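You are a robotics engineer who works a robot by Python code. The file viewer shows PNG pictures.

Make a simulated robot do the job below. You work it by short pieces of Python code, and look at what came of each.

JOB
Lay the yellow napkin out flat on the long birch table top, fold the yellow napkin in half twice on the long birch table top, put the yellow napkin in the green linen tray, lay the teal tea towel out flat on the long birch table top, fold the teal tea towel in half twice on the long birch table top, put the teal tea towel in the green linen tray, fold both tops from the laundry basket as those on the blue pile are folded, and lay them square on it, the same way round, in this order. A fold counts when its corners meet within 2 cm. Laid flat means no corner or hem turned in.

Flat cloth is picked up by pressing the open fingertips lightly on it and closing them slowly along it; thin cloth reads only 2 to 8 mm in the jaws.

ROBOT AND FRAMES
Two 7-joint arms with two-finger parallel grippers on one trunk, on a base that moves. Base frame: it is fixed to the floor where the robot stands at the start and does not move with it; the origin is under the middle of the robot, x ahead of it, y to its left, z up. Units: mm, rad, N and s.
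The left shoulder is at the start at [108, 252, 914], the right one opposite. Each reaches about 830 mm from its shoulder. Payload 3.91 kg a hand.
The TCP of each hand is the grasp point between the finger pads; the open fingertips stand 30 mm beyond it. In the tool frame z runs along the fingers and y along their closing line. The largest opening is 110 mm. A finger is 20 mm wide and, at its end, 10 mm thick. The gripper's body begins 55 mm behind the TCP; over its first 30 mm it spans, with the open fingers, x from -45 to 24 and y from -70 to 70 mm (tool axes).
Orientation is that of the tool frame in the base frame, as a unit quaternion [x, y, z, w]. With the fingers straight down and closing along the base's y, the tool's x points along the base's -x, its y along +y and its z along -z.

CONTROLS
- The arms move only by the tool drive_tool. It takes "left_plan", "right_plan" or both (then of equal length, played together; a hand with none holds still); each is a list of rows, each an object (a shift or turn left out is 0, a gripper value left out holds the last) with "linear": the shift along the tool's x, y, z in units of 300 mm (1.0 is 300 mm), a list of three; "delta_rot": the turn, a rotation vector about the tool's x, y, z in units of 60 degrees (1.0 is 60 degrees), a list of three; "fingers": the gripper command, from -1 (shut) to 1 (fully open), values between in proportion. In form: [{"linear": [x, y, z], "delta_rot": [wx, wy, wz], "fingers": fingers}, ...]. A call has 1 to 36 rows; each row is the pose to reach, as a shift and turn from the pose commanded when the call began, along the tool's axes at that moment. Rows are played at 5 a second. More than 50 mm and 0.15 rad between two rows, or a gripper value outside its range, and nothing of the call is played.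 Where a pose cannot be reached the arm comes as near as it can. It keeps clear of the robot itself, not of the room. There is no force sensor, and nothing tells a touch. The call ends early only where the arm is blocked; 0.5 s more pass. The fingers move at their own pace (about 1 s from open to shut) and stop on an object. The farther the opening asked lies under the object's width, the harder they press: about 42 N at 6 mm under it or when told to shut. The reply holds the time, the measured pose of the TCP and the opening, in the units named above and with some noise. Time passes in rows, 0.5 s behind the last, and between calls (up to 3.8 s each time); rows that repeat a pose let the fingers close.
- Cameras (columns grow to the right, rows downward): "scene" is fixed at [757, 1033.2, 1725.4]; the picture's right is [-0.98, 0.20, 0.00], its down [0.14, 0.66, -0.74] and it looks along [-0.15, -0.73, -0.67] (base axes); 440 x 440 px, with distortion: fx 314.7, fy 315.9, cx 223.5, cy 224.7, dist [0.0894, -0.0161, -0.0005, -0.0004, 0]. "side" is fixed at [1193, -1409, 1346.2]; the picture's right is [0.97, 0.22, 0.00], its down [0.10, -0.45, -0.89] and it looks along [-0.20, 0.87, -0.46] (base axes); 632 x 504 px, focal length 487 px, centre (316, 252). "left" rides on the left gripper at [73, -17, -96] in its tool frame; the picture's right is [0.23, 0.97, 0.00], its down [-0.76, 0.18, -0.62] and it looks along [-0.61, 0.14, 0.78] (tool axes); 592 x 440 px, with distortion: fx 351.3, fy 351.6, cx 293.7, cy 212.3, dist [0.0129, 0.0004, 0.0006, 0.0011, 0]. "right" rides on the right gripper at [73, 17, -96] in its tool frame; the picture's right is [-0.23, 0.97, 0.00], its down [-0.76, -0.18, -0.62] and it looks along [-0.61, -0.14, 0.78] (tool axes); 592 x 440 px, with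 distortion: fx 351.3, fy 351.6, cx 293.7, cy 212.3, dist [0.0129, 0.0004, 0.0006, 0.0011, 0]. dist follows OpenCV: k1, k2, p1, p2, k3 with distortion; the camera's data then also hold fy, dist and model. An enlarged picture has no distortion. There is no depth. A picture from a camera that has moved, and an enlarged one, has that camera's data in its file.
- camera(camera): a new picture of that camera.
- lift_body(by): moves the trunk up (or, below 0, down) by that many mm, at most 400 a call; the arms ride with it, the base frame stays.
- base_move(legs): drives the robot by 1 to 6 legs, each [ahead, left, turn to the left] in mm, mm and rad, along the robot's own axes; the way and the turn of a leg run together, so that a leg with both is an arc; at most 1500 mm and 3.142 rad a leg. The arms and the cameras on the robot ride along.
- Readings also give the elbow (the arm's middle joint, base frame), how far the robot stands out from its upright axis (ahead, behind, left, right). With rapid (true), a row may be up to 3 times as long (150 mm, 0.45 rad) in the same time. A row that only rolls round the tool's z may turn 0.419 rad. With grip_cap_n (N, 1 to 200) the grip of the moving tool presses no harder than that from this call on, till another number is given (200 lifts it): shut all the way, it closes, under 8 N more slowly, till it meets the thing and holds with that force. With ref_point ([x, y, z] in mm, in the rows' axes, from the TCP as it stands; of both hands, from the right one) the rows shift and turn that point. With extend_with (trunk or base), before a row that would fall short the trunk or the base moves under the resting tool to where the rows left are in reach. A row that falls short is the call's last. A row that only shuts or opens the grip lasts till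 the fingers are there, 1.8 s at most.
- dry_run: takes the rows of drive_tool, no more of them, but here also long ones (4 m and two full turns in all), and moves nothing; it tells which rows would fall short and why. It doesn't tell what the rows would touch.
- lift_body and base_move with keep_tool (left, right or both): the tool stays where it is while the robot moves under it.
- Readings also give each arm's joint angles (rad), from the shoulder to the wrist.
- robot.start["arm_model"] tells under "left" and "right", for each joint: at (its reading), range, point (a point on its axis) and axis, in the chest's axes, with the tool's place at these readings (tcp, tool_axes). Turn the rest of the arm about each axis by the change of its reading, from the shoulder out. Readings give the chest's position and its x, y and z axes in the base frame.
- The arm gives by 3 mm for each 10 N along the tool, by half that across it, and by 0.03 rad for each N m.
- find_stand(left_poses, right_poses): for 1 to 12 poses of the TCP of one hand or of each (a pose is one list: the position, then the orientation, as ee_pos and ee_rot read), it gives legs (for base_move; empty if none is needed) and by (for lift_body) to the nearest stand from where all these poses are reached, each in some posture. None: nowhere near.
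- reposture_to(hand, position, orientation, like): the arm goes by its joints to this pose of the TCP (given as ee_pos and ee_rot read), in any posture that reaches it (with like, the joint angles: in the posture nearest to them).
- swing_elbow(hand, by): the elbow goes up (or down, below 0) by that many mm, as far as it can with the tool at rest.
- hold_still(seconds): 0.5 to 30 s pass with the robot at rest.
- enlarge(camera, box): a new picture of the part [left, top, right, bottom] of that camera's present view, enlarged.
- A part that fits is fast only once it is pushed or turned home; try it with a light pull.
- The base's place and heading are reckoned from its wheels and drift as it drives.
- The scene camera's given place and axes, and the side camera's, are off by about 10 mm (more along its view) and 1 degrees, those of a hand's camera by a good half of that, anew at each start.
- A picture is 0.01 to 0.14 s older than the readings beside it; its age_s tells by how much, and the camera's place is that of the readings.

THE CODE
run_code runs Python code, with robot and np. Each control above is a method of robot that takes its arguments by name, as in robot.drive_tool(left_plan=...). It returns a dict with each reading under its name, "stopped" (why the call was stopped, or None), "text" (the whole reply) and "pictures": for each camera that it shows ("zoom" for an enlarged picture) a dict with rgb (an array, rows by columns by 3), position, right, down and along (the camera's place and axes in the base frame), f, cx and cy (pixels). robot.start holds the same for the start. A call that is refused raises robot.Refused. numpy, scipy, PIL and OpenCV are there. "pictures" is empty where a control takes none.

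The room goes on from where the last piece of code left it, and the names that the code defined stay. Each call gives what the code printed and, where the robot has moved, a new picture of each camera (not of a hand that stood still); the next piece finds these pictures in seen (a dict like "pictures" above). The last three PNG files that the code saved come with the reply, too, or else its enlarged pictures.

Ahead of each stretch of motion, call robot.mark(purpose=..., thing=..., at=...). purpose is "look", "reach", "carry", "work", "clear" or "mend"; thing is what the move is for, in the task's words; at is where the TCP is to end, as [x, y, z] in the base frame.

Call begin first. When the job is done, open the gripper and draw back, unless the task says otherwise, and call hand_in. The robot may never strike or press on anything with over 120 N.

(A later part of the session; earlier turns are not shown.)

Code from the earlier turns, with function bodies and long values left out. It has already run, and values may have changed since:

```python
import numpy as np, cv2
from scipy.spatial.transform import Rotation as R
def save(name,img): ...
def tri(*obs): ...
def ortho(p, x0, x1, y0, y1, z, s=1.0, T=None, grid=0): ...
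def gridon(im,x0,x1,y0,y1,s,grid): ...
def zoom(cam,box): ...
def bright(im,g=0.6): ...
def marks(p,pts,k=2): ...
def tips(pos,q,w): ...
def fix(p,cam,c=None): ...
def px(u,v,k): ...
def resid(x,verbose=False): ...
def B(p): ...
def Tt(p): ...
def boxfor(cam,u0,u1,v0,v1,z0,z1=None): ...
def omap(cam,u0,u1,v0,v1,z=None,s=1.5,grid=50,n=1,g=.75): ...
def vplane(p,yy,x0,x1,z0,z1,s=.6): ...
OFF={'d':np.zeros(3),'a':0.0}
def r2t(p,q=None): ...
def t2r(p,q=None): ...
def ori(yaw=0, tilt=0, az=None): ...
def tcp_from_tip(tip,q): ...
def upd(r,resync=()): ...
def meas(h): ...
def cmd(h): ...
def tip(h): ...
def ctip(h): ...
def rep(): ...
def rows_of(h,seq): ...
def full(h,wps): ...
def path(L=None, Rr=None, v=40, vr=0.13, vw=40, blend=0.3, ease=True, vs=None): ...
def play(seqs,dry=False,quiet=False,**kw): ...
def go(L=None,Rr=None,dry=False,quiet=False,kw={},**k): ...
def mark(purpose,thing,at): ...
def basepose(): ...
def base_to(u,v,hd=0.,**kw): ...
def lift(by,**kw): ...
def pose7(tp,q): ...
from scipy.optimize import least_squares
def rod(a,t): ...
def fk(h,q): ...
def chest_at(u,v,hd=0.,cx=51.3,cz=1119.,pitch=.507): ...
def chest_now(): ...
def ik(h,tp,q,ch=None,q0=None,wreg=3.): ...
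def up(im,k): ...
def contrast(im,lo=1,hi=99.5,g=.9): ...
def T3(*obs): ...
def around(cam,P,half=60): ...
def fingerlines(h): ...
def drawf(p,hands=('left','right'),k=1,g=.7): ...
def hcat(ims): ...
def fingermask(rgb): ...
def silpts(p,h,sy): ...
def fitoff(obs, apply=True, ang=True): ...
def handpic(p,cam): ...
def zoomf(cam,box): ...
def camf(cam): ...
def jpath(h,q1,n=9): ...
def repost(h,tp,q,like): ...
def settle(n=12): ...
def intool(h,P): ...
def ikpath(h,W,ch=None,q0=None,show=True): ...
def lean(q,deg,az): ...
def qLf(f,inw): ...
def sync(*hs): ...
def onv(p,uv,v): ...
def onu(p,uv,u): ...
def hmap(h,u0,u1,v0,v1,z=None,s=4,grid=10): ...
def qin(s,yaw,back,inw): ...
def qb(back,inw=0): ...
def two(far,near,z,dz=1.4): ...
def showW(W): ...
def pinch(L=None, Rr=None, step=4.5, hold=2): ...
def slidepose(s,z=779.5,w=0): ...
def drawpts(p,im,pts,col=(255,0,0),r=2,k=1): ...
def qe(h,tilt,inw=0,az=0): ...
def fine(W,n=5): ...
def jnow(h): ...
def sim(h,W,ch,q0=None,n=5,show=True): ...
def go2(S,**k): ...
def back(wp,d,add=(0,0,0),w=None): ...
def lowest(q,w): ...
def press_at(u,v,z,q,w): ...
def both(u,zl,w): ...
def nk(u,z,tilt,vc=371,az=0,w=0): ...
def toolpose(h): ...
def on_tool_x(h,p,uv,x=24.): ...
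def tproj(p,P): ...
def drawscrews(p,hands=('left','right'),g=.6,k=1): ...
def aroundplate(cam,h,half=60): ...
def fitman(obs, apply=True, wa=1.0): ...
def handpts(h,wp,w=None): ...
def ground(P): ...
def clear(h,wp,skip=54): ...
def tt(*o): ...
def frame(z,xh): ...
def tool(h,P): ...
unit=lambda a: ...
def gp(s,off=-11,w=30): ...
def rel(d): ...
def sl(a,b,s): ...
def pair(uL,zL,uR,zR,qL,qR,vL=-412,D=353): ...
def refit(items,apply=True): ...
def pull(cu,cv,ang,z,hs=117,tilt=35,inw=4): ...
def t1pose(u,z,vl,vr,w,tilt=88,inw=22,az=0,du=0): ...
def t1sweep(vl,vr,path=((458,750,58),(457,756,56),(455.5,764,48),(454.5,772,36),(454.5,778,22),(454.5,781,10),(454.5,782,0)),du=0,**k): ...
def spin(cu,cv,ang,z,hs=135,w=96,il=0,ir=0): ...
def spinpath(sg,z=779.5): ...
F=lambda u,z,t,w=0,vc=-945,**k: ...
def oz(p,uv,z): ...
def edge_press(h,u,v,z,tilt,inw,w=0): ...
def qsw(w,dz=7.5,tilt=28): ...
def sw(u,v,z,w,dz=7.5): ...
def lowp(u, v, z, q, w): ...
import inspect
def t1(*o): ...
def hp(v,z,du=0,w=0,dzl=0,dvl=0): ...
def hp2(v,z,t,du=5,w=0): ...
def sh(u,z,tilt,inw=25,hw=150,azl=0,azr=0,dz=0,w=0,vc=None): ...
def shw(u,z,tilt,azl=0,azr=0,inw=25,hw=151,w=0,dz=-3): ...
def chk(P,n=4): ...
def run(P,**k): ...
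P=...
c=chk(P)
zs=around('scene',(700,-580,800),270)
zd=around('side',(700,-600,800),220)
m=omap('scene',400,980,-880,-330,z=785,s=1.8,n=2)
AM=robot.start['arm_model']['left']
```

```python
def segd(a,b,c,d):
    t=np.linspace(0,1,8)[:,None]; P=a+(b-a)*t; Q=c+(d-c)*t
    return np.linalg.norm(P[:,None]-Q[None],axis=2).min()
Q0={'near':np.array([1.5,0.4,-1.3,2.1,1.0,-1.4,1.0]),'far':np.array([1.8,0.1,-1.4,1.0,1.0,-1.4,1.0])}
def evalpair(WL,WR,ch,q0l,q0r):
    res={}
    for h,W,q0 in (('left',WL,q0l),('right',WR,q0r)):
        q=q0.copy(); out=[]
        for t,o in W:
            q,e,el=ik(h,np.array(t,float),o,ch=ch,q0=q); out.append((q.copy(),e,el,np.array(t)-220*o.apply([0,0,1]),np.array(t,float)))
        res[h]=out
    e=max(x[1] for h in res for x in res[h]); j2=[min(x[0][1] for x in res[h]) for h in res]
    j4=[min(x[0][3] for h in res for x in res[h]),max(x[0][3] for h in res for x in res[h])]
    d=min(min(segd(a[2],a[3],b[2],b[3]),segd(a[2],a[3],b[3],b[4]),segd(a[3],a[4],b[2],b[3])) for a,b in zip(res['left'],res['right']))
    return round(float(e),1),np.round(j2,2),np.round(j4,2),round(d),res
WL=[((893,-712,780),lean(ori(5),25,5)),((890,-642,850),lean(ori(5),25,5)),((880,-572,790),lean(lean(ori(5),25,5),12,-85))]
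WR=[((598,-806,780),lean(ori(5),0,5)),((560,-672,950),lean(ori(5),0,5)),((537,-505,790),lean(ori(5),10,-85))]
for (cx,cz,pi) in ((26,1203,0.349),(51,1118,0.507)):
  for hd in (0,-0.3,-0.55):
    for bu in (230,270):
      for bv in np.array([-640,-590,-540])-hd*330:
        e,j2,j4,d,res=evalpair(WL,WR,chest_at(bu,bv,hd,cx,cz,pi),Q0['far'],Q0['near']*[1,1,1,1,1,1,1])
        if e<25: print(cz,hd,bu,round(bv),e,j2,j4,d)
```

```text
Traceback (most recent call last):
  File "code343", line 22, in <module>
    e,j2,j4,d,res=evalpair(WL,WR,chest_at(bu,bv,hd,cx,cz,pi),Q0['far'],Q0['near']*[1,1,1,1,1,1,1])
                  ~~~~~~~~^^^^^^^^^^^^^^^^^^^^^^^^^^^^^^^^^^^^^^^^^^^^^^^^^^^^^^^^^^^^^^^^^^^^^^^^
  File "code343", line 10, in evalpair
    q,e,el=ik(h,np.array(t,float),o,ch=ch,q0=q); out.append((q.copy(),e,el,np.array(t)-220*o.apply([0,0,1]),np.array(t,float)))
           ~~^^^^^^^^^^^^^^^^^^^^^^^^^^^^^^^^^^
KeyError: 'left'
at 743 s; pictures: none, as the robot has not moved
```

```python
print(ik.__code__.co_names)
users=[n for n,f in list(globals().items()) if callable(f) and hasattr(f,'__code__') and ('AM' in f.__code__.co_names or 'Q0' in f.__code__.co_names)]; print(users)
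AM=robot.start['arm_model']
print(ik('left',tip('left'),toolpose('left')[1],ch=chest_now(),q0=jnow('left')))
```

```text
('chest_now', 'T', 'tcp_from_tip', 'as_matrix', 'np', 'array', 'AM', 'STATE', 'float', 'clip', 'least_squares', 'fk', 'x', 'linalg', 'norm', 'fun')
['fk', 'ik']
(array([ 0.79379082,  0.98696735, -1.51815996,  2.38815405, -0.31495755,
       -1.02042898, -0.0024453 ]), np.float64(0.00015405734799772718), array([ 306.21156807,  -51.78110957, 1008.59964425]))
at 743 s; pictures: none, as the robot has not moved
```

```python
for (cx,cz,pi) in ((26,1203,0.349),(51,1118,0.507)):
  for hd in (0,-0.3,-0.55):
    for bu in (230,270):
      for bv in np.array([-640,-590,-540])-hd*330:
        e,j2,j4,d,res=evalpair(WL,WR,chest_at(bu,bv,hd,cx,cz,pi),Q0['far'],Q0['near'])
        if e<25: print(cz,hd,bu,round(bv),e,j2,j4,d)
```

```text
1203 0 230 -640 14.4 [-0.35 -0.27] [0.36 2.14] 136
1203 0 270 -640 0.0 [-0.25 -0.27] [0.63 2.25] 160
1203 0 270 -590 17.9 [-0.35 -0.12] [0.54 2.36] 170
1203 -0.3 230 -541 2.7 [-0.31 -0.23] [0.19 2.05] 191
1203 -0.3 270 -541 0.0 [-0.09 -0.21] [0.74 2.2 ] 215
1203 -0.3 270 -491 8.7 [-0.35 -0.06] [0.31 2.25] 213
1203 -0.55 230 -458 0.1 [-0.15 -0.2 ] [0.28 1.89] 212
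1203 -0.55 270 -458 0.0 [ 0.03 -0.16] [0.74 2.05] 220
1118 0 230 -640 0.0 [-0.2  -0.28] [0.77 2.25] 158
1118 0 230 -590 10.4 [-0.35 -0.14] [0.58 2.3 ] 172
1118 0 270 -640 0.0 [-0.1  -0.31] [1.06 2.38] 182
1118 0 270 -590 0.0 [-0.29 -0.16] [0.8  2.42] 190
1118 0 270 -540 23.0 [-0.35 -0.02] [0.76 2.46] 199
1118 -0.3 230 -541 0.0 [-0.01 -0.27] [0.91 2.11] 212
1118 -0.3 230 -491 0.1 [-0.26 -0.12] [0.49 2.17] 215
1118 -0.3 230 -441 24.9 [-0.35  0.03] [0.39 2.19] 216
1118 -0.3 270 -541 0.0 [ 0.05 -0.27] [1.13 2.25] 220
1118 -0.3 270 -491 0.0 [-0.14 -0.12] [0.84 2.3 ] 220
1118 -0.3 270 -441 9.1 [-0.35  0.03] [0.49 2.34] 220
1118 -0.55 230 -458 0.0 [ 0.15 -0.25] [0.95 1.95] 220
1118 -0.55 230 -408 0.0 [-0.11 -0.1 ] [0.52 1.95] 220
1118 -0.55 270 -458 0.0 [ 0.19 -0.22] [1.14 2.1 ] 220
1118 -0.55 270 -408 0.0 [-0.02 -0.07] [0.82 2.11] 220
1118 -0.55 270 -358 6.7 [-0.35  0.08] [0.2  2.09] 218
at 743 s; pictures: none, as the robot has not moved
```

```python
chF=chest_at(272,-478,-0.45,26,1203,0.349)
for yl,yr in ((5,5),(185,185)):
    WL=[((893,-712,780),lean(ori(yl),25,5)),((890,-642,850),lean(ori(yl),25,5)),((880,-572,790),lean(lean(ori(yl),25,5),12,-85))]
    WR=[((598,-806,780),lean(ori(yr),0,5)),((560,-672,950),lean(ori(yr),0,5)),((537,-505,790),lean(ori(yr),10,-85))]
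    ql=Q0['far'].copy(); qr=Q0['near'].copy()
    if yl>90: ql[6]=-1.5; qr[6]=-1.5
    e,j2,j4,d,res=evalpair(WL,WR,chF,ql,qr); print(yl,yr,e,j2,j4,d)
    for h in res:
        for x in res[h]: print(h,np.round(x[0],2),np.round(x[2]))
```

```text
5 5 0.0 [-0.09 -0.14] [0.64 2.13] 220
left [ 1.51 -0.09 -1.5   0.64  0.79 -1.22  1.43] [ 669. -455. 1068.]
left [ 1.56  0.27 -1.45  1.25  0.8  -1.47  1.56] [ 726. -352. 1085.]
left [ 1.44  0.57 -1.51  1.56  0.69 -1.19  1.74] [ 726. -245. 1060.]
right [ 1.34  0.62 -1.42  1.78  1.07 -1.48  0.61] [ 348. -982. 1041.]
right [ 1.54  0.37 -1.29  2.13  1.34 -1.87  1.14] [ 433. -940. 1086.]
right [ 1.24 -0.14 -1.66  1.73  0.86 -1.86  1.31] [ 461. -766.  989.]
185 185 0.0 [-0.09 -0.14] [0.64 2.14] 220
left [ 1.52 -0.09 -1.51  0.64  0.8  -1.22 -1.71] [ 670. -455. 1069.]
left [ 1.57  0.27 -1.46  1.25  0.81 -1.47 -1.58] [ 727. -352. 1087.]
left [ 1.45  0.57 -1.53  1.56  0.7  -1.18 -1.39] [ 727. -245. 1062.]
right [ 1.35  0.62 -1.43  1.79  1.08 -1.48 -2.52] [ 349. -983. 1043.]
right [ 1.55  0.38 -1.3   2.14  1.34 -1.86 -2.  ] [ 433. -941. 1089.]
right [ 1.25 -0.14 -1.67  1.74  0.87 -1.85 -1.82] [ 463. -767.  991.]
at 743 s; pictures: none, as the robot has not moved
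```

```python
def reframe(wp,stand):
    # pose wanted after the base has gone to stand -> the same pose relative to the base as it is now
    b,h=basepose(); d=h-stand[2]; Rz=R.from_euler('z',d); p=np.array(wp[0],float)
    return (np.r_[b,0]+Rz.apply(p-np.array([stand[0],stand[1],0])),Rz*wp[1],wp[2])
ST=(272,-478,-0.45)
qLf=lean(ori(185),25,5); qRn=ori(5)
hl=reframe(((885,-700,880),qLf,46),ST); hr=reframe(((596,-795,885),qRn,46),ST); print(np.round(hl[0]),np.round(hr[0]))
p=shw(497,796.5,46,-3,3,inw=20,dz=0,w=14)
mark('clear','orange top',hr[0])
P=[p,(back(p[0],32,(0,0,2),16),back(p[1],32,(0,0,2),16)),(((500,-420,900),qe('left',35,12),30),((490,-735,890),qe('right',30,12),30)),(hl,hr)]
print(chk(P)); run(P)
```

```text
[ 815. -499.  880.] [ 596. -710.  885.]
[('left', -0.6, (11.4, array([ 467., -412.,  792.]))), ('right', -0.7, (11.3, array([ 468., -753.,  792.])))]
dry 15 rows: left hand would fall short: row 2, 3, 4, 5, 6, 7 (row 2: joint 4 at its end (1 is at the shoulder); short by 3.0 mm and 0.0 rad; another posture of the arm reaches the last pose; with extend_with the robot looks for a place from which the rows are in reach)
right hand would fall short: row 3, 4, 5, 6, 7, 8, 9, 10, 11, 12 (row 3: joint 4 at its end (1 is at the shoulder); short by 30.0 mm and 0.122 rad; another posture of the arm reaches the last pose; with extend_with the robot looks for a place from which the rows are in reach)
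NOT RUN
at 743 s; pictures: scene, side
```

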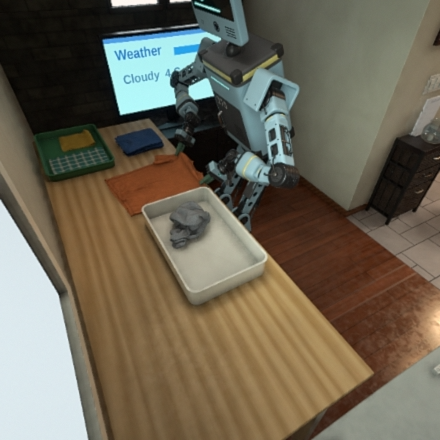

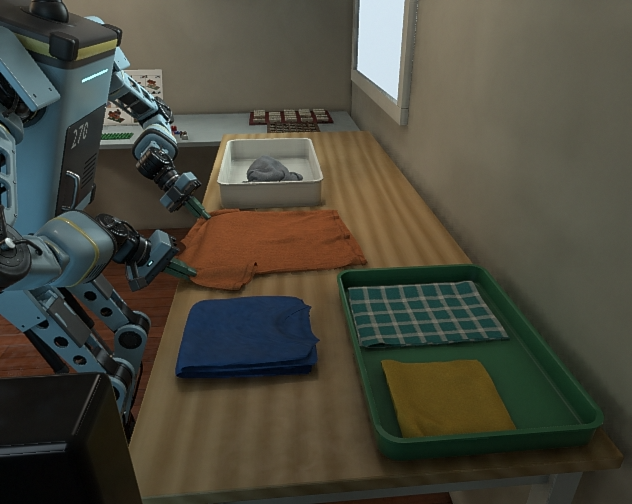

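```python
P=[p,shw(472,799,42,-3,3,inw=20,hw=166,dz=0,w=16),shw(472,830,20,0,0,inw=14,hw=170,dz=0,w=22),shw(530,890,12,0,0,inw=10,hw=160,dz=0,w=32),(hl,hr)]
print(chk(P)); r=run(P)
```

```text
[('left', -0.6, (11.4, array([ 467., -412.,  792.]))), ('right', -0.7, (11.3, array([ 468., -753.,  792.])))]
dry 17 rows: left hand would fall short: row 3, 4, 5, 6 (row 3: joint 4 at its end (1 is at the shoulder); short by 5.0 mm and 0.035 rad; another posture of the arm reaches the last pose; with extend_with the robot looks for a place from which the rows are in reach)
right hand would fall short: row 3, 4, 5, 6, 7 (row 3: joint 4 at its end (1 is at the shoulder); short by 4.0 mm and 0.035 rad; another posture of the arm reaches the last pose; with extend_with the robot looks for a place from which the rows are in reach)
NOT RUN
at 743 s; pictures: scene, side
```

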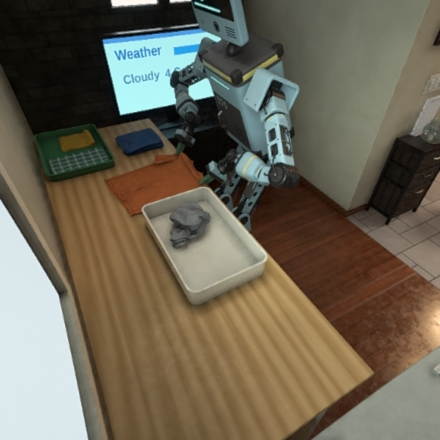

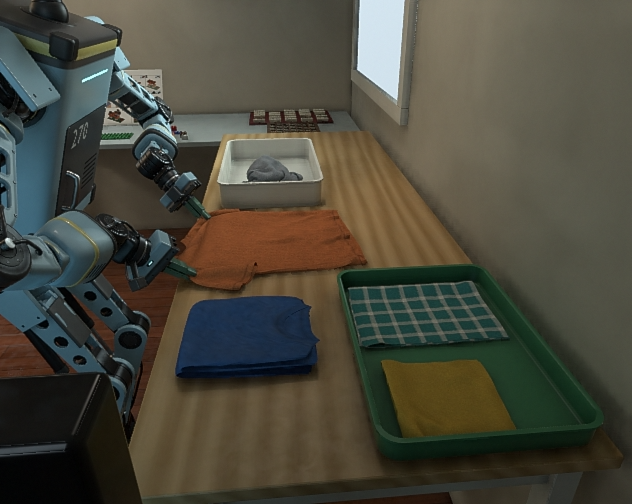

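```python
P=[p,shw(474,799,38,-3,3,inw=30,hw=168,dz=0,w=16),shw(478,835,14,0,0,inw=26,hw=172,dz=0,w=22),shw(545,905,8,0,0,inw=14,hw=160,dz=0,w=32),(hl,hr)]
c=chk(P); print(c)
if min(c[0][2][0],c[1][2][0])>8: r=run(P)
```

```text
[('left', -0.6, (11.4, array([ 467., -412.,  792.]))), ('right', -0.7, (11.3, array([ 468., -753.,  792.])))]
dry 19 rows: every row is in reach
l tip [ 814.4 -498.   882. ] err [-1.1  1.2  2. ] 0.004 w 45.9 j [ 1.79  0.1  -1.72  1.07  1.08 -1.37 -1.52] el [ 545. -312. 1147.]
r tip [ 595.6 -711.9  886. ] err [-0.7 -1.5  1. ] 0.003 w 45.4 j [ 1.64  0.66 -1.5   1.96  1.32 -1.56  0.75] el [ 481. -997. 1115.]
at 747 s; pictures: scene, right, left, side
```

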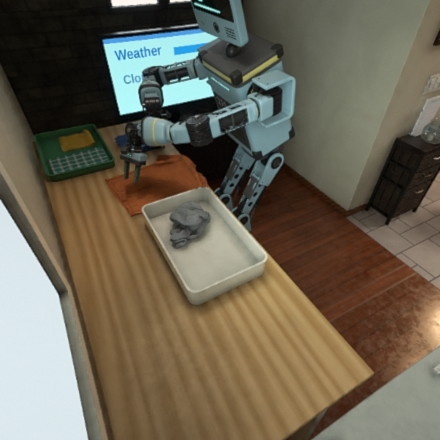

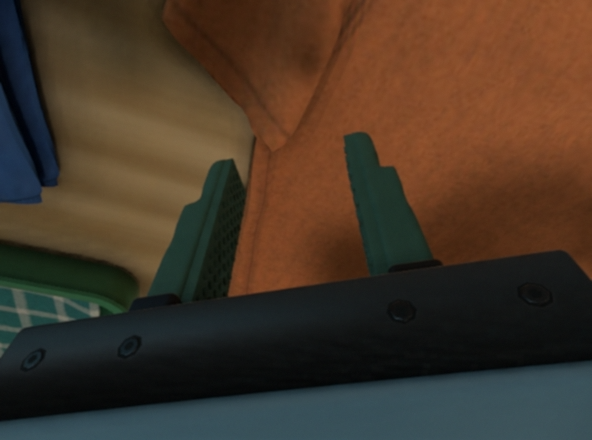

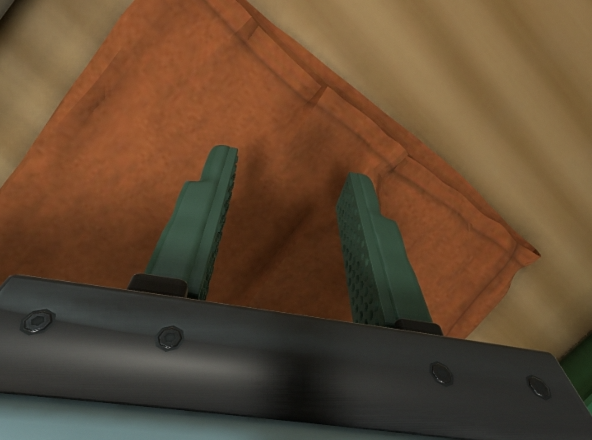

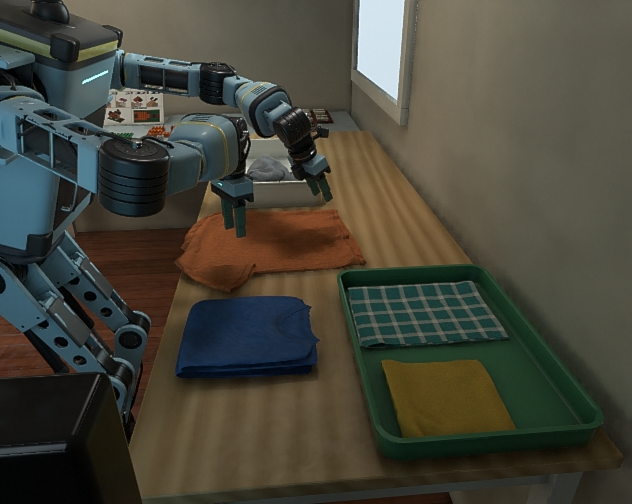

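```python
mark('reach','orange top',(596,-795,915))
base_to(*ST); sync('left','right'); rep()
za=aroundplate('side','right',70); zc=aroundplate('scene','left',45); zb=aroundplate('side','left',70); ze=aroundplate('scene','right',45)
save('c.png',hcat([bright(za['rgb']),bright(zb['rgb'])])); save('d.png',hcat([bright(zc['rgb']),bright(ze['rgb'])]))
zd=around('side',(560,-600,790),130); save('b.png',up(bright(zd['rgb'],.7),2))
```

```text
base (array([ 275.74727565, -476.983577  ]), np.float64(-0.4629922906711802)) None
l tip [ 883.  -705.4  882.9] err [0. 0. 0.] 0.000 w 45.9 j [ 1.79  0.1  -1.72  1.07  1.08 -1.37 -1.52] el [ 723. -418. 1147.]
r tip [ 592.7 -799.6  887.2] err [0. 0. 0.] 0.000 w 45.4 j [ 1.64  0.65 -1.5   1.96  1.32 -1.56  0.75] el [  360. -1005.  1116.]
at 749 s; pictures: scene, right, left, side, c.png, d.png, b.png
```

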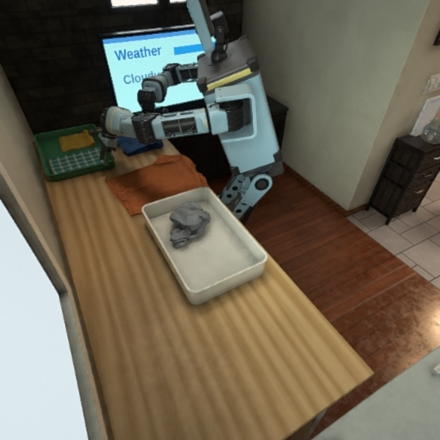

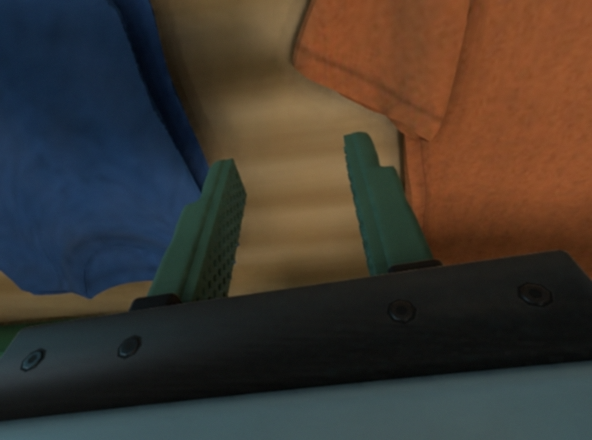

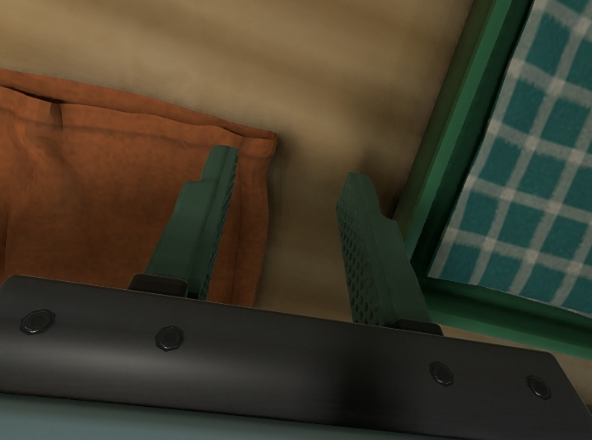

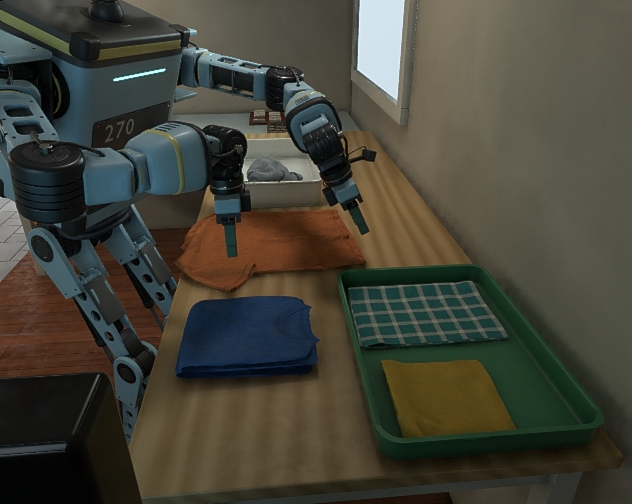

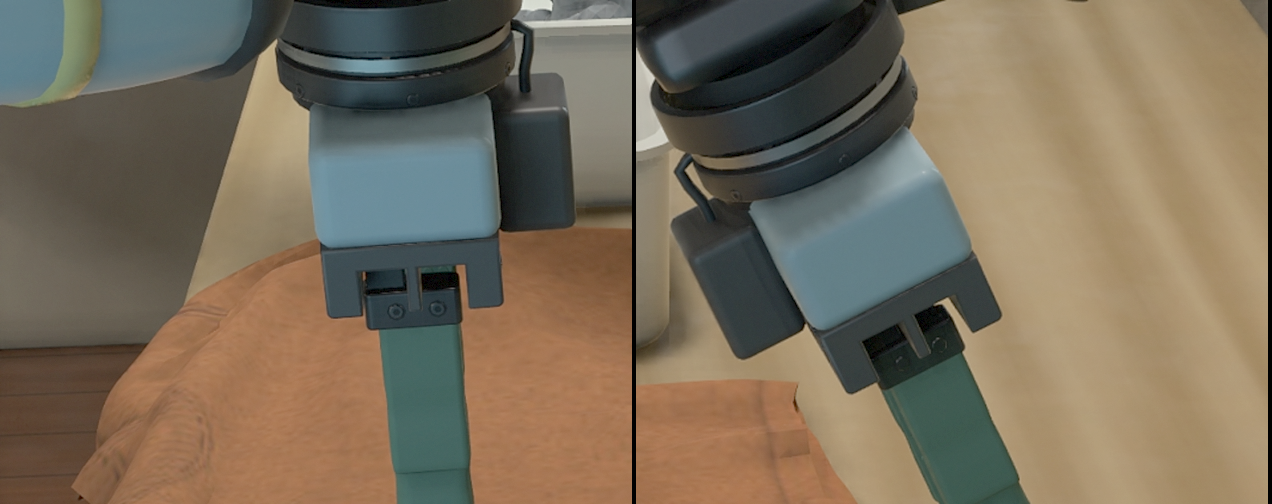

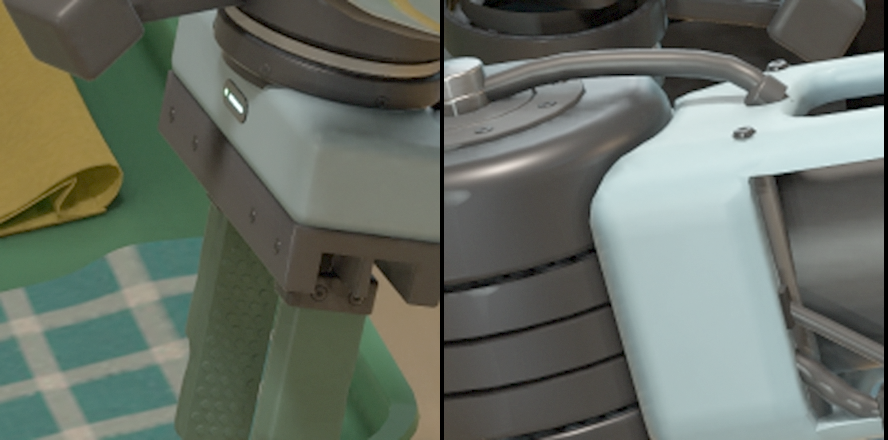

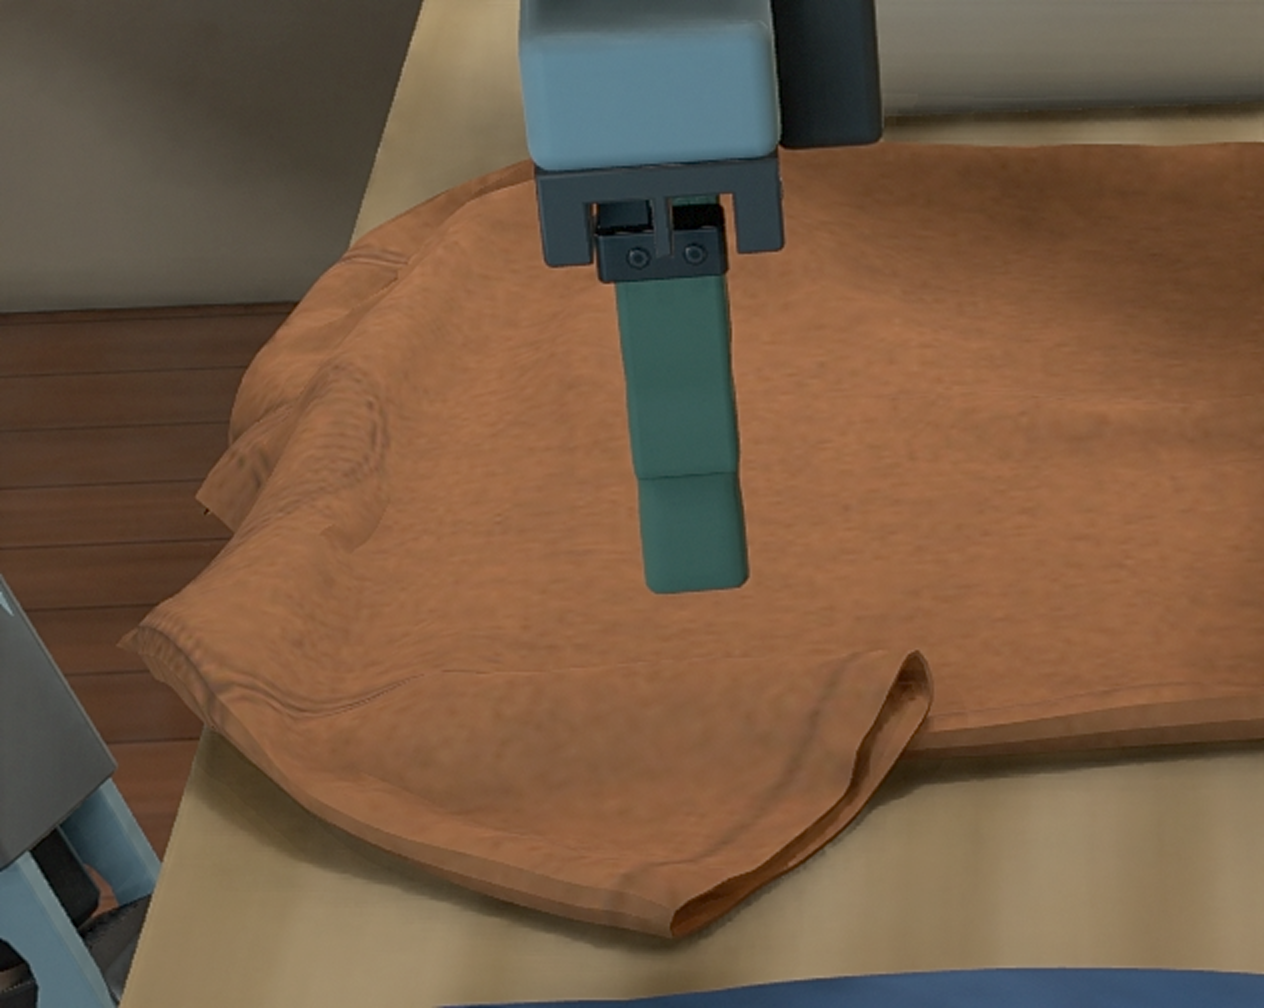

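```python
zr=around('right',(590,-775,785),55); zl=around('left',(885,-700,785),45); zs=around('scene',(560,-720,785),120); zs2=around('scene',(885,-700,785),50); zd2=around('side',(885,-700,785),45)
save('a.png',hcat([bright(zr['rgb'],.7),bright(zl['rgb'],.7)])); save('b.png',up(bright(zs['rgb'],.7),2)); save('c.png',hcat([bright(zs2['rgb'],.7),bright(zd2['rgb'],.7)]))
```

```text
at 749 s; pictures: a.png, b.png, c.png
```

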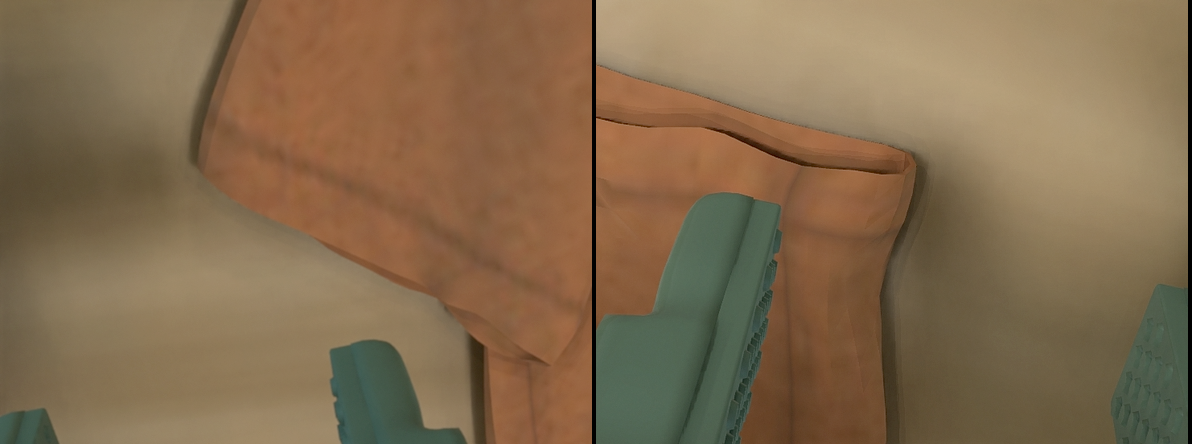

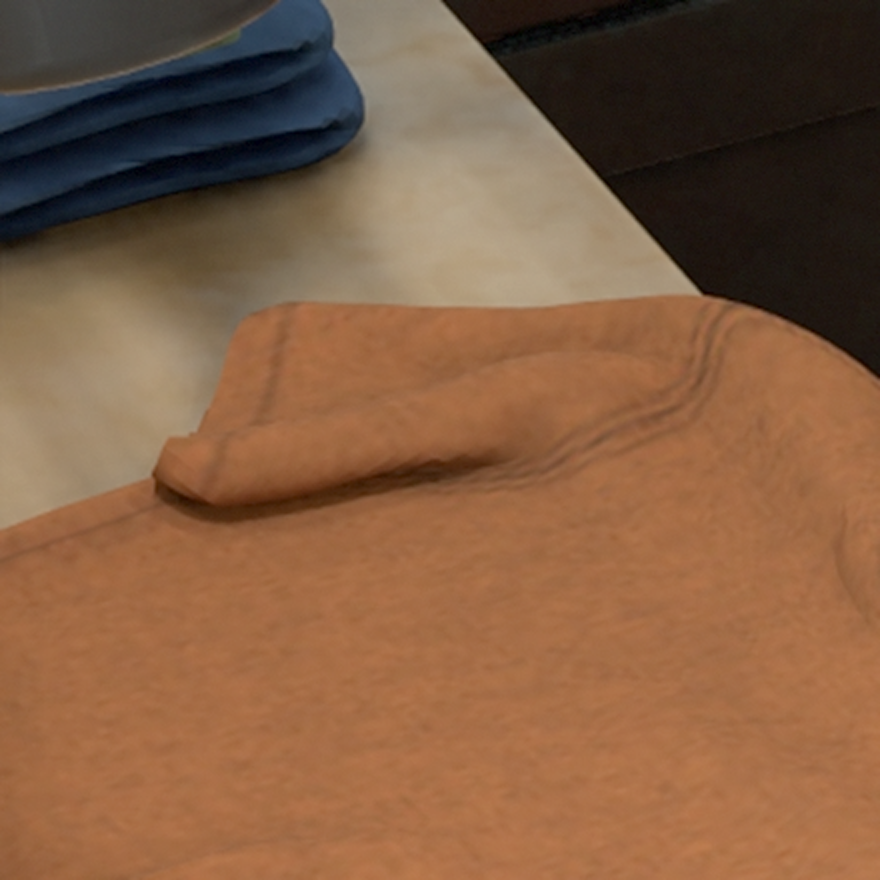

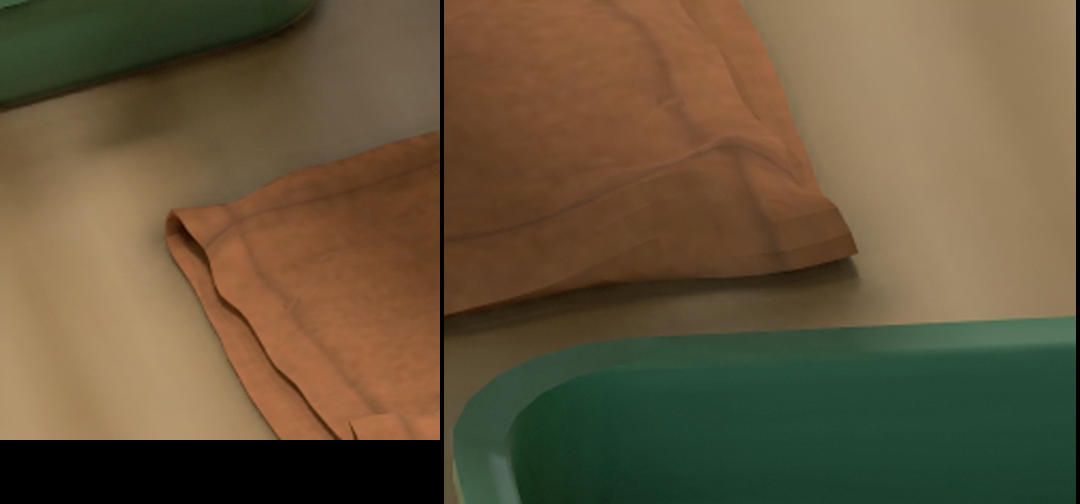

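```python
def shiftfit(pairs,apply=True):
    # pairs: (true point, wrist picture, pixel)
    bp=basepose()[0]; A=np.array([oz(p,uv,P[2])[:2] for P,p,uv in pairs]); Bp=np.array([P[:2] for P,p,uv in pairs])
    def tr(x,Q):
        c,s=np.cos(x[2]/400),np.sin(x[2]/400); return (Q-bp)@np.array([[c,s],[-s,c]])+bp+x[:2]
    s=least_squares(lambda x:np.r_[(tr(x,A)-Bp).ravel(),0.4*x[2]],np.zeros(3)); x=s.x; print('diffs',np.round(Bp-A,1).tolist(),'fit',np.round(x,1),'res',np.round(s.fun,1))
    if apply:
        want=tr(x,np.array(tip('left'))[None,:2])[0]; OFF['a']=OFF['a']+x[2]/400
        for it in range(3):
            J=[]; cur=np.array(tip('left'))
            for k in range(2):
                OFF['d'][k]+=1; J.append((np.array(tip('left'))-cur)[:2]); OFF['d'][k]-=1
            OFF['d'][:2]+=np.linalg.solve(np.array(J).T,want-cur[:2])
        sync('left','right')
c1=tt((zd,672,925),(zs,245,320)); c2=tt((zd,917,652),(zs,210,503)); c3=t1((zd2,413,252),(zs2,166,232)); print(c1,c2,c3)
shiftfit([(c1[0],zr,(199,165)),(c2[0],zr,(553,365)),(c3[0],zl,(318,157))],apply=False)
refit([(zc,'left',[(171,115),(195,144),(252,215),(277,246)])],apply=False)
print('shoulder R',tt((zd,135,632),(zs,735,303)))
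```

```text
(array([ 583.5, -801.1,  786.3]), array([1., 1.])) (array([ 633.4, -699.2,  797.6]), array([2., 2.])) (array([ 901.8, -702.1,  785.2]), array([0.4, 0.4]))
diffs [[6.0, -3.4], [-4.7, 12.7], [3.1, -1.3]] fit [ 2.3  4.1 -1.3] res [-4.7  6.5  6.2 -9.8 -1.5  3.3 -0.5]
left [3 2 1 0] [-3. -3.]
du,dv,da*400,dz [ 0.1 -2.7  0.  -0. ] res [ 0.  -0.2 -0.2 -0.3  0.2  0.3  0.   0.2  0.  -0. ]
shoulder R (array([ 465. , -710. ,  812.4]), array([11.1, 11.1]))
at 749 s; pictures: none, as the robot has not moved
```

```python
shiftfit([(c1[0],zr,(199,165)),(c3[0],zl,(318,157))])
zs=around('scene',(480,-580,790),125); zd=around('side',(480,-580,790),85)
save('a.png',up(bright(zs['rgb'],.7),2)); save('b.png',up(bright(zd['rgb'],.7),2))
```

```text
diffs [[6.0, -3.4], [3.1, -1.3]] fit [ 3.  -5.1  2.3] res [-1.2  0.1  1.2 -0.1  0.9]
at 749 s; pictures: a.png, b.png
```

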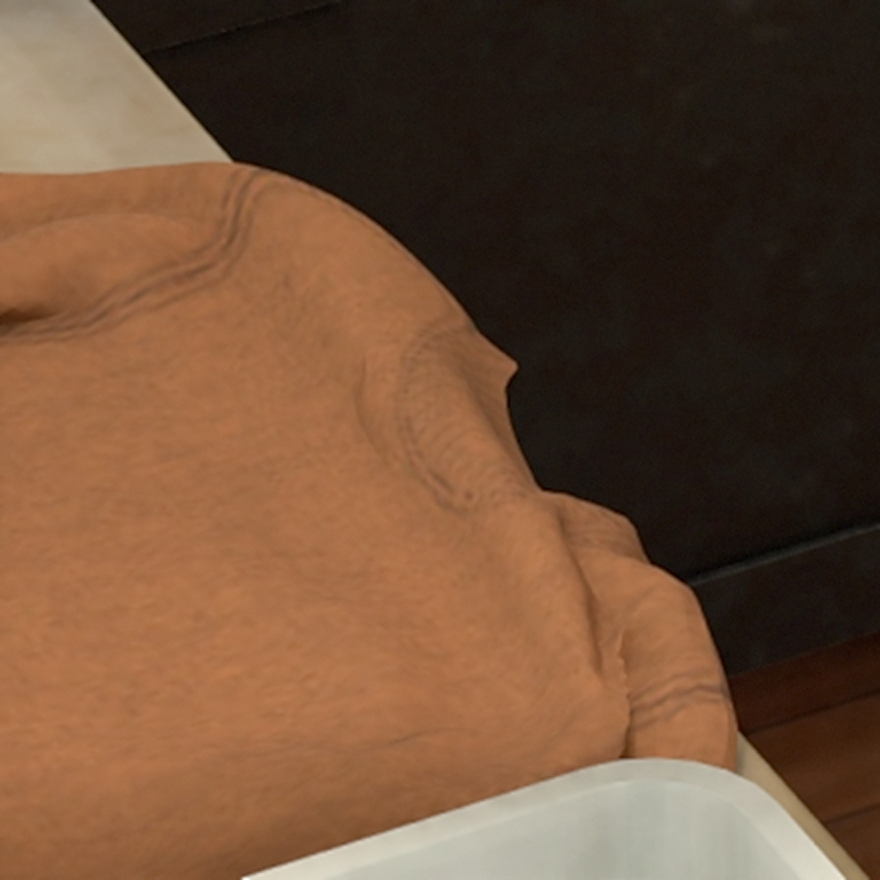

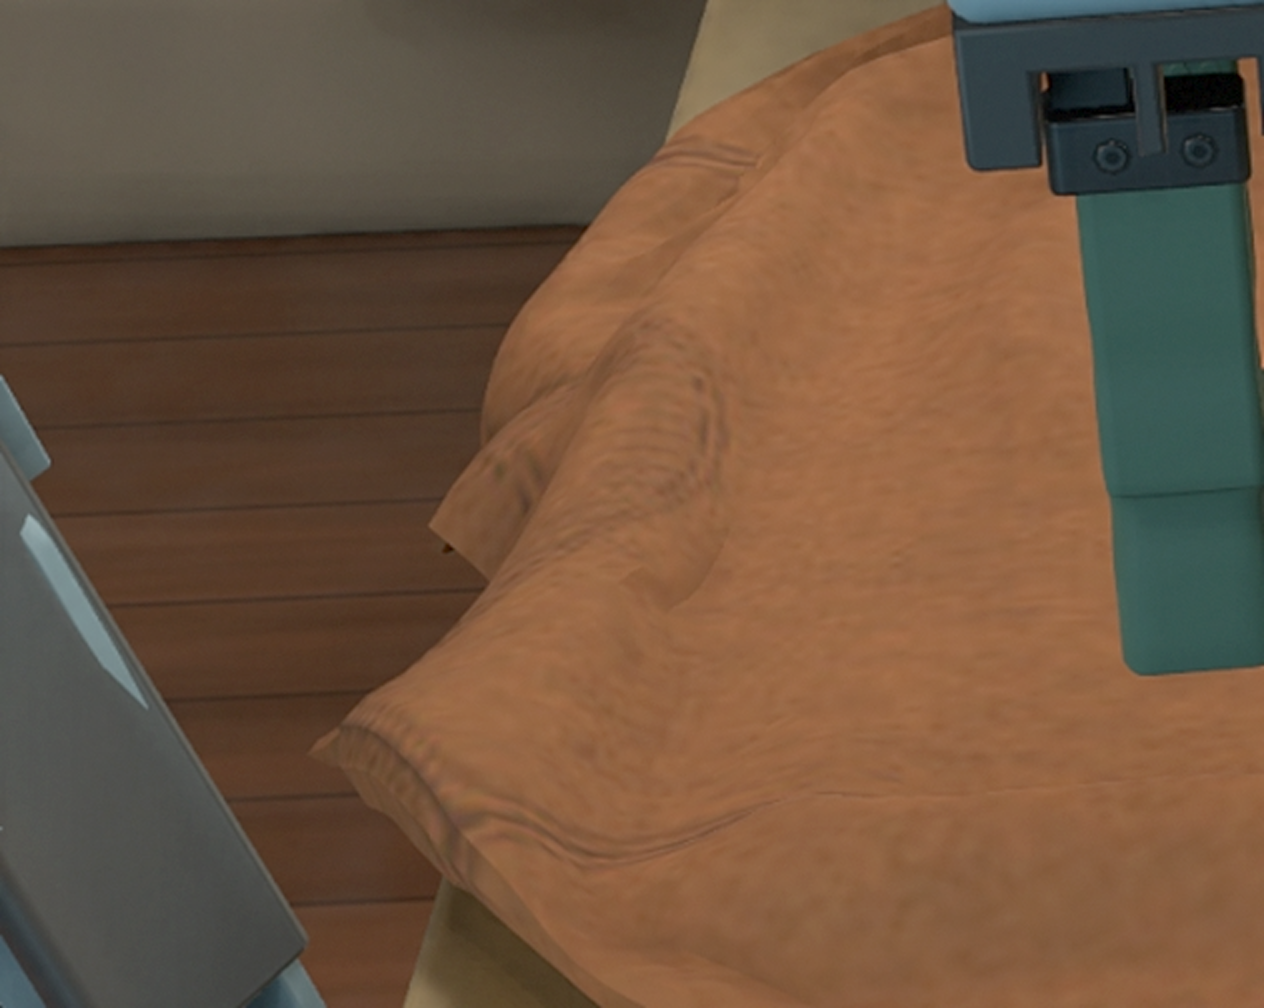

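```python
qLf=lean(ori(186),25,6); qRs=ori(-26)
GL=lowp(868,-689,778.5,qLf,40); GR=(np.array([575,-783,778.5]),qRs,38)
upw=lambda w,dz:(np.array(w[0])+[0,0,dz],w[1],w[2])
mark('reach','orange top',GR[0]+[0,0,30])
P=[(upw(GL,45),upw(GR,45)),(upw(GL,16),upw(GR,16))]
print(chk(P)); run(P,v=30)
zr=around('right',(578,-785,785),45); zl=around('left',(878,-692,785),45)
save('a.png',hcat([bright(zr['rgb'],.7),bright(zl['rgb'],.7)]))
print(oz(zr,(296,220),785),oz(zl,(296,220),785))
```

```text
[('left', 14.2, (36.9, array([ 863., -711.,  817.]))), ('right', 14.2, (39.2, array([ 592., -770.,  820.])))]
Traceback (most recent call last):
  File "code354", line 6, in <module>
    print(chk(P)); run(P,v=30)
                   ~~~^^^^^^^^
  File "code340", line 13, in run
    r=go(L=L,Rr=Rr,dry=True,quiet=True,**k)
TypeError: tuple indices must be integers or slices, not str
at 749 s; pictures: none, as the robot has not moved
```

```python
import types
def allnames(co):
    s=set(co.co_names)
    for c in co.co_consts:
        if isinstance(c,types.CodeType): s|=allnames(c)
    return s
used={}
for n,f in list(globals().items()):
    if isinstance(f,types.FunctionType) and f.__globals__ is globals():
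        for k in allnames(f.__code__):
            if k in globals() and not callable(globals()[k]) and not isinstance(globals()[k],types.ModuleType): used.setdefault(k,[]).append(n)
print({k:v[:4] for k,v in used.items()})
```

```text
{'robot': ['zoom', 'camf', 'play', 'mark'], 'CORR': ['fix'], 'extra_plane': ['resid'], 'cams': ['resid'], 'edges': ['resid'], 'shared': ['resid'], 'known': ['resid'], 'RT': ['B', 'Tt', 'omap', 'hmap'], 'SZ': ['boxfor', 'around'], 'FULL': ['boxfor', 'around'], 'ZT': ['omap', 'hmap'], 'OFF': ['r2t', 't2r', 'basepose', 'fitoff'], 'TH': ['r2t', 't2r', 'basepose'], 'RD': ['ori'], 'STATE': ['upd', 'meas', 'rep', 'basepose'], 'CMD': ['upd', 'cmd', 'rows_of', 'play'], 'GR': ['full', 'play'], 'r_': ['path', 'pose7', 'ik', 'fitoff'], 'LAST': ['play', 'base_to', 'jnow'], 'AM': ['fk', 'ik'], 'x': ['ik', 'fitoff', 'fitman', 'shiftfit'], 'hs': ['slidepose'], 'c0': ['slidepose'], 'a0': ['slidepose'], 'c1': ['slidepose'], 'ln': ['slidepose'], 'qRg': ['both'], 'qLg': ['both'], 'qN': ['hp', 'hp2'], 'qF': ['hp', 'hp2'], 'SCREW': ['drawscrews', 'refit'], 'PILEZ': ['ground'], 'qG': ['rel', 'gp'], 't0': ['rel'], 'yl': ['gp'], 'zt': ['gp'], 'H': ['gp'], 'VC': ['sh']}
at 749 s; pictures: none, as the robot has not moved
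```

```python
gR_=GR; gL_=GL
GR={'left':46.,'right':46.}
P=[(upw(gL_,45),upw(gR_,45)),(upw(gL_,16),upw(gR_,16))]
run(P,v=30); print(GR)
zr=around('right',(578,-785,785),45); zl=around('left',(878,-692,785),45)
save('a.png',hcat([bright(zr['rgb'],.7),bright(zl['rgb'],.7)]))
```

```text
dry 7 rows: every row is in reach
l tip [ 882.4 -691.5  797.1] err [ 2.3 -2.5 -1.6] 0.004 w 40.5 j [ 1.65  0.09 -1.76  1.01  0.99 -1.26 -1.47] el [ 722. -418. 1099.]
r tip [ 575.4 -782.6  793.7] err [ 0.6  0.4 -0.8] 0.006 w 38.1 j [ 1.44  0.63 -1.55  1.92  1.11 -1.46  1.31] el [ 360. -997. 1061.]
{'left': 40.0, 'right': 38.0}
at 751 s; pictures: scene, right, left, side, a.png
```

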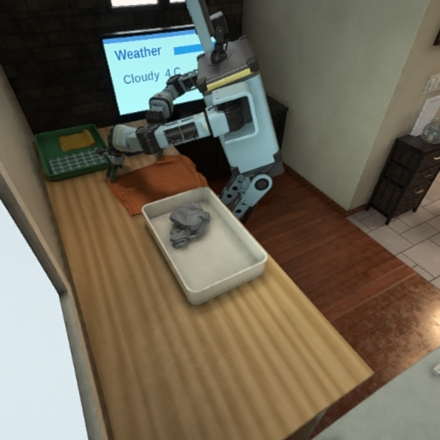

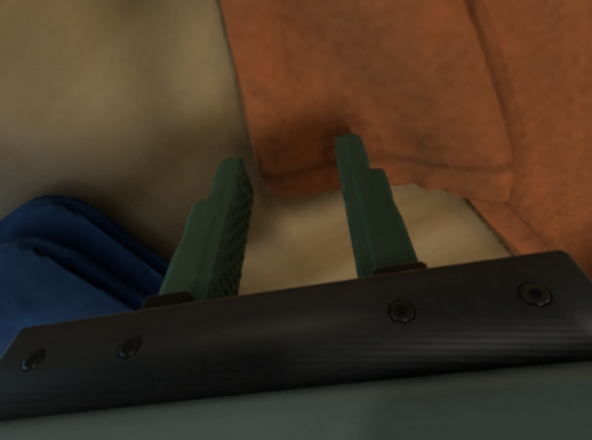

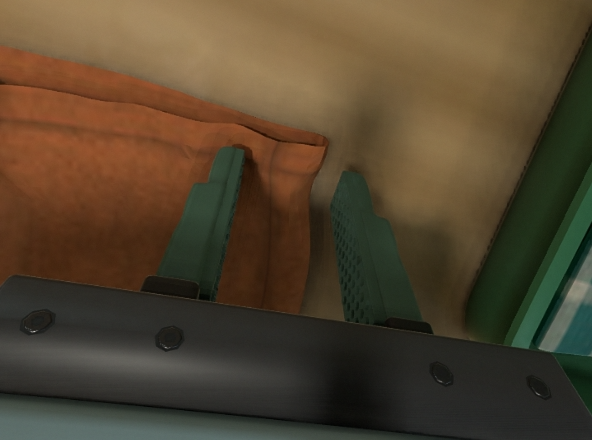

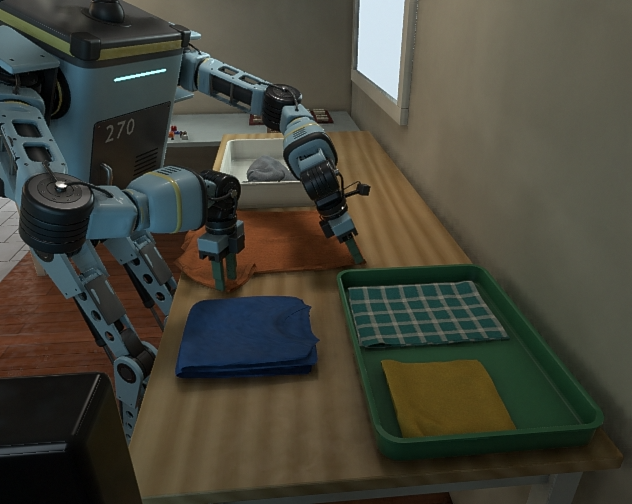

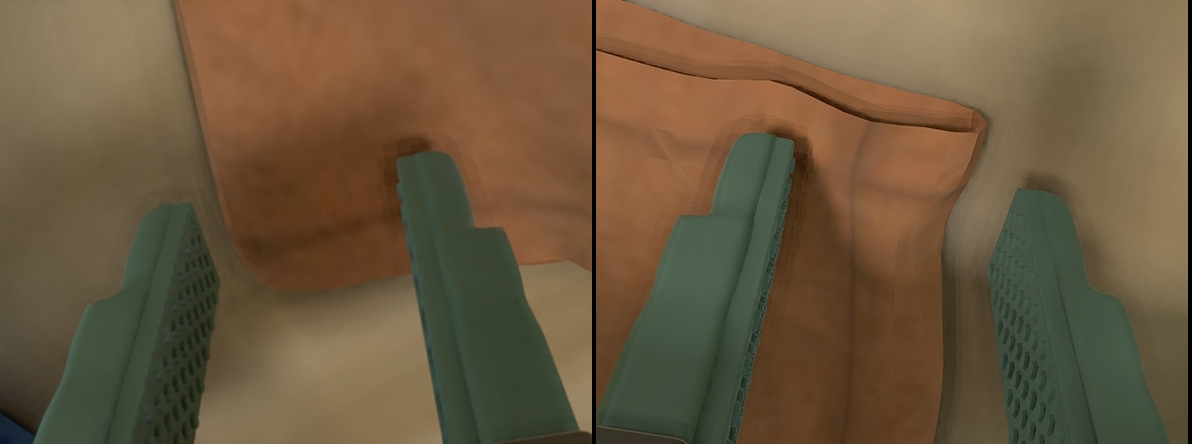

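```python
gL_=lowp(866,-685,778.5,qLf,40)
go(L=[gL_],Rr=[gR_],v=10,quiet=True)
pinch(L=gL_,Rr=gR_); rep()
zr=around('right',(578,-785,790),45); zl=around('left',(878,-692,790),45); z1=around('side',(578,-785,790),45); z2=around('side',(878,-692,790),45)
save('a.png',hcat([bright(zr['rgb'],.7),bright(zl['rgb'],.7)])); save('b.png',hcat([bright(z1['rgb'],.7),bright(z2['rgb'],.7)]))
```

```text
l tip [ 879.9 -686.3  786.1] err [ 1.5 -1.2  3.3] 0.008 w 3.7 j [ 1.63  0.1  -1.77  1.01  0.96 -1.25 -1.46] el [ 718. -416. 1091.]
r tip [ 576.8 -781.1  782. ] err [1.5 1.8 3.5] 0.011 w 3.0 j [ 1.41  0.62 -1.56  1.91  1.08 -1.44  1.31] el [ 355. -993. 1053.]
at 764 s; pictures: scene, right, left, side, a.png, b.png
```

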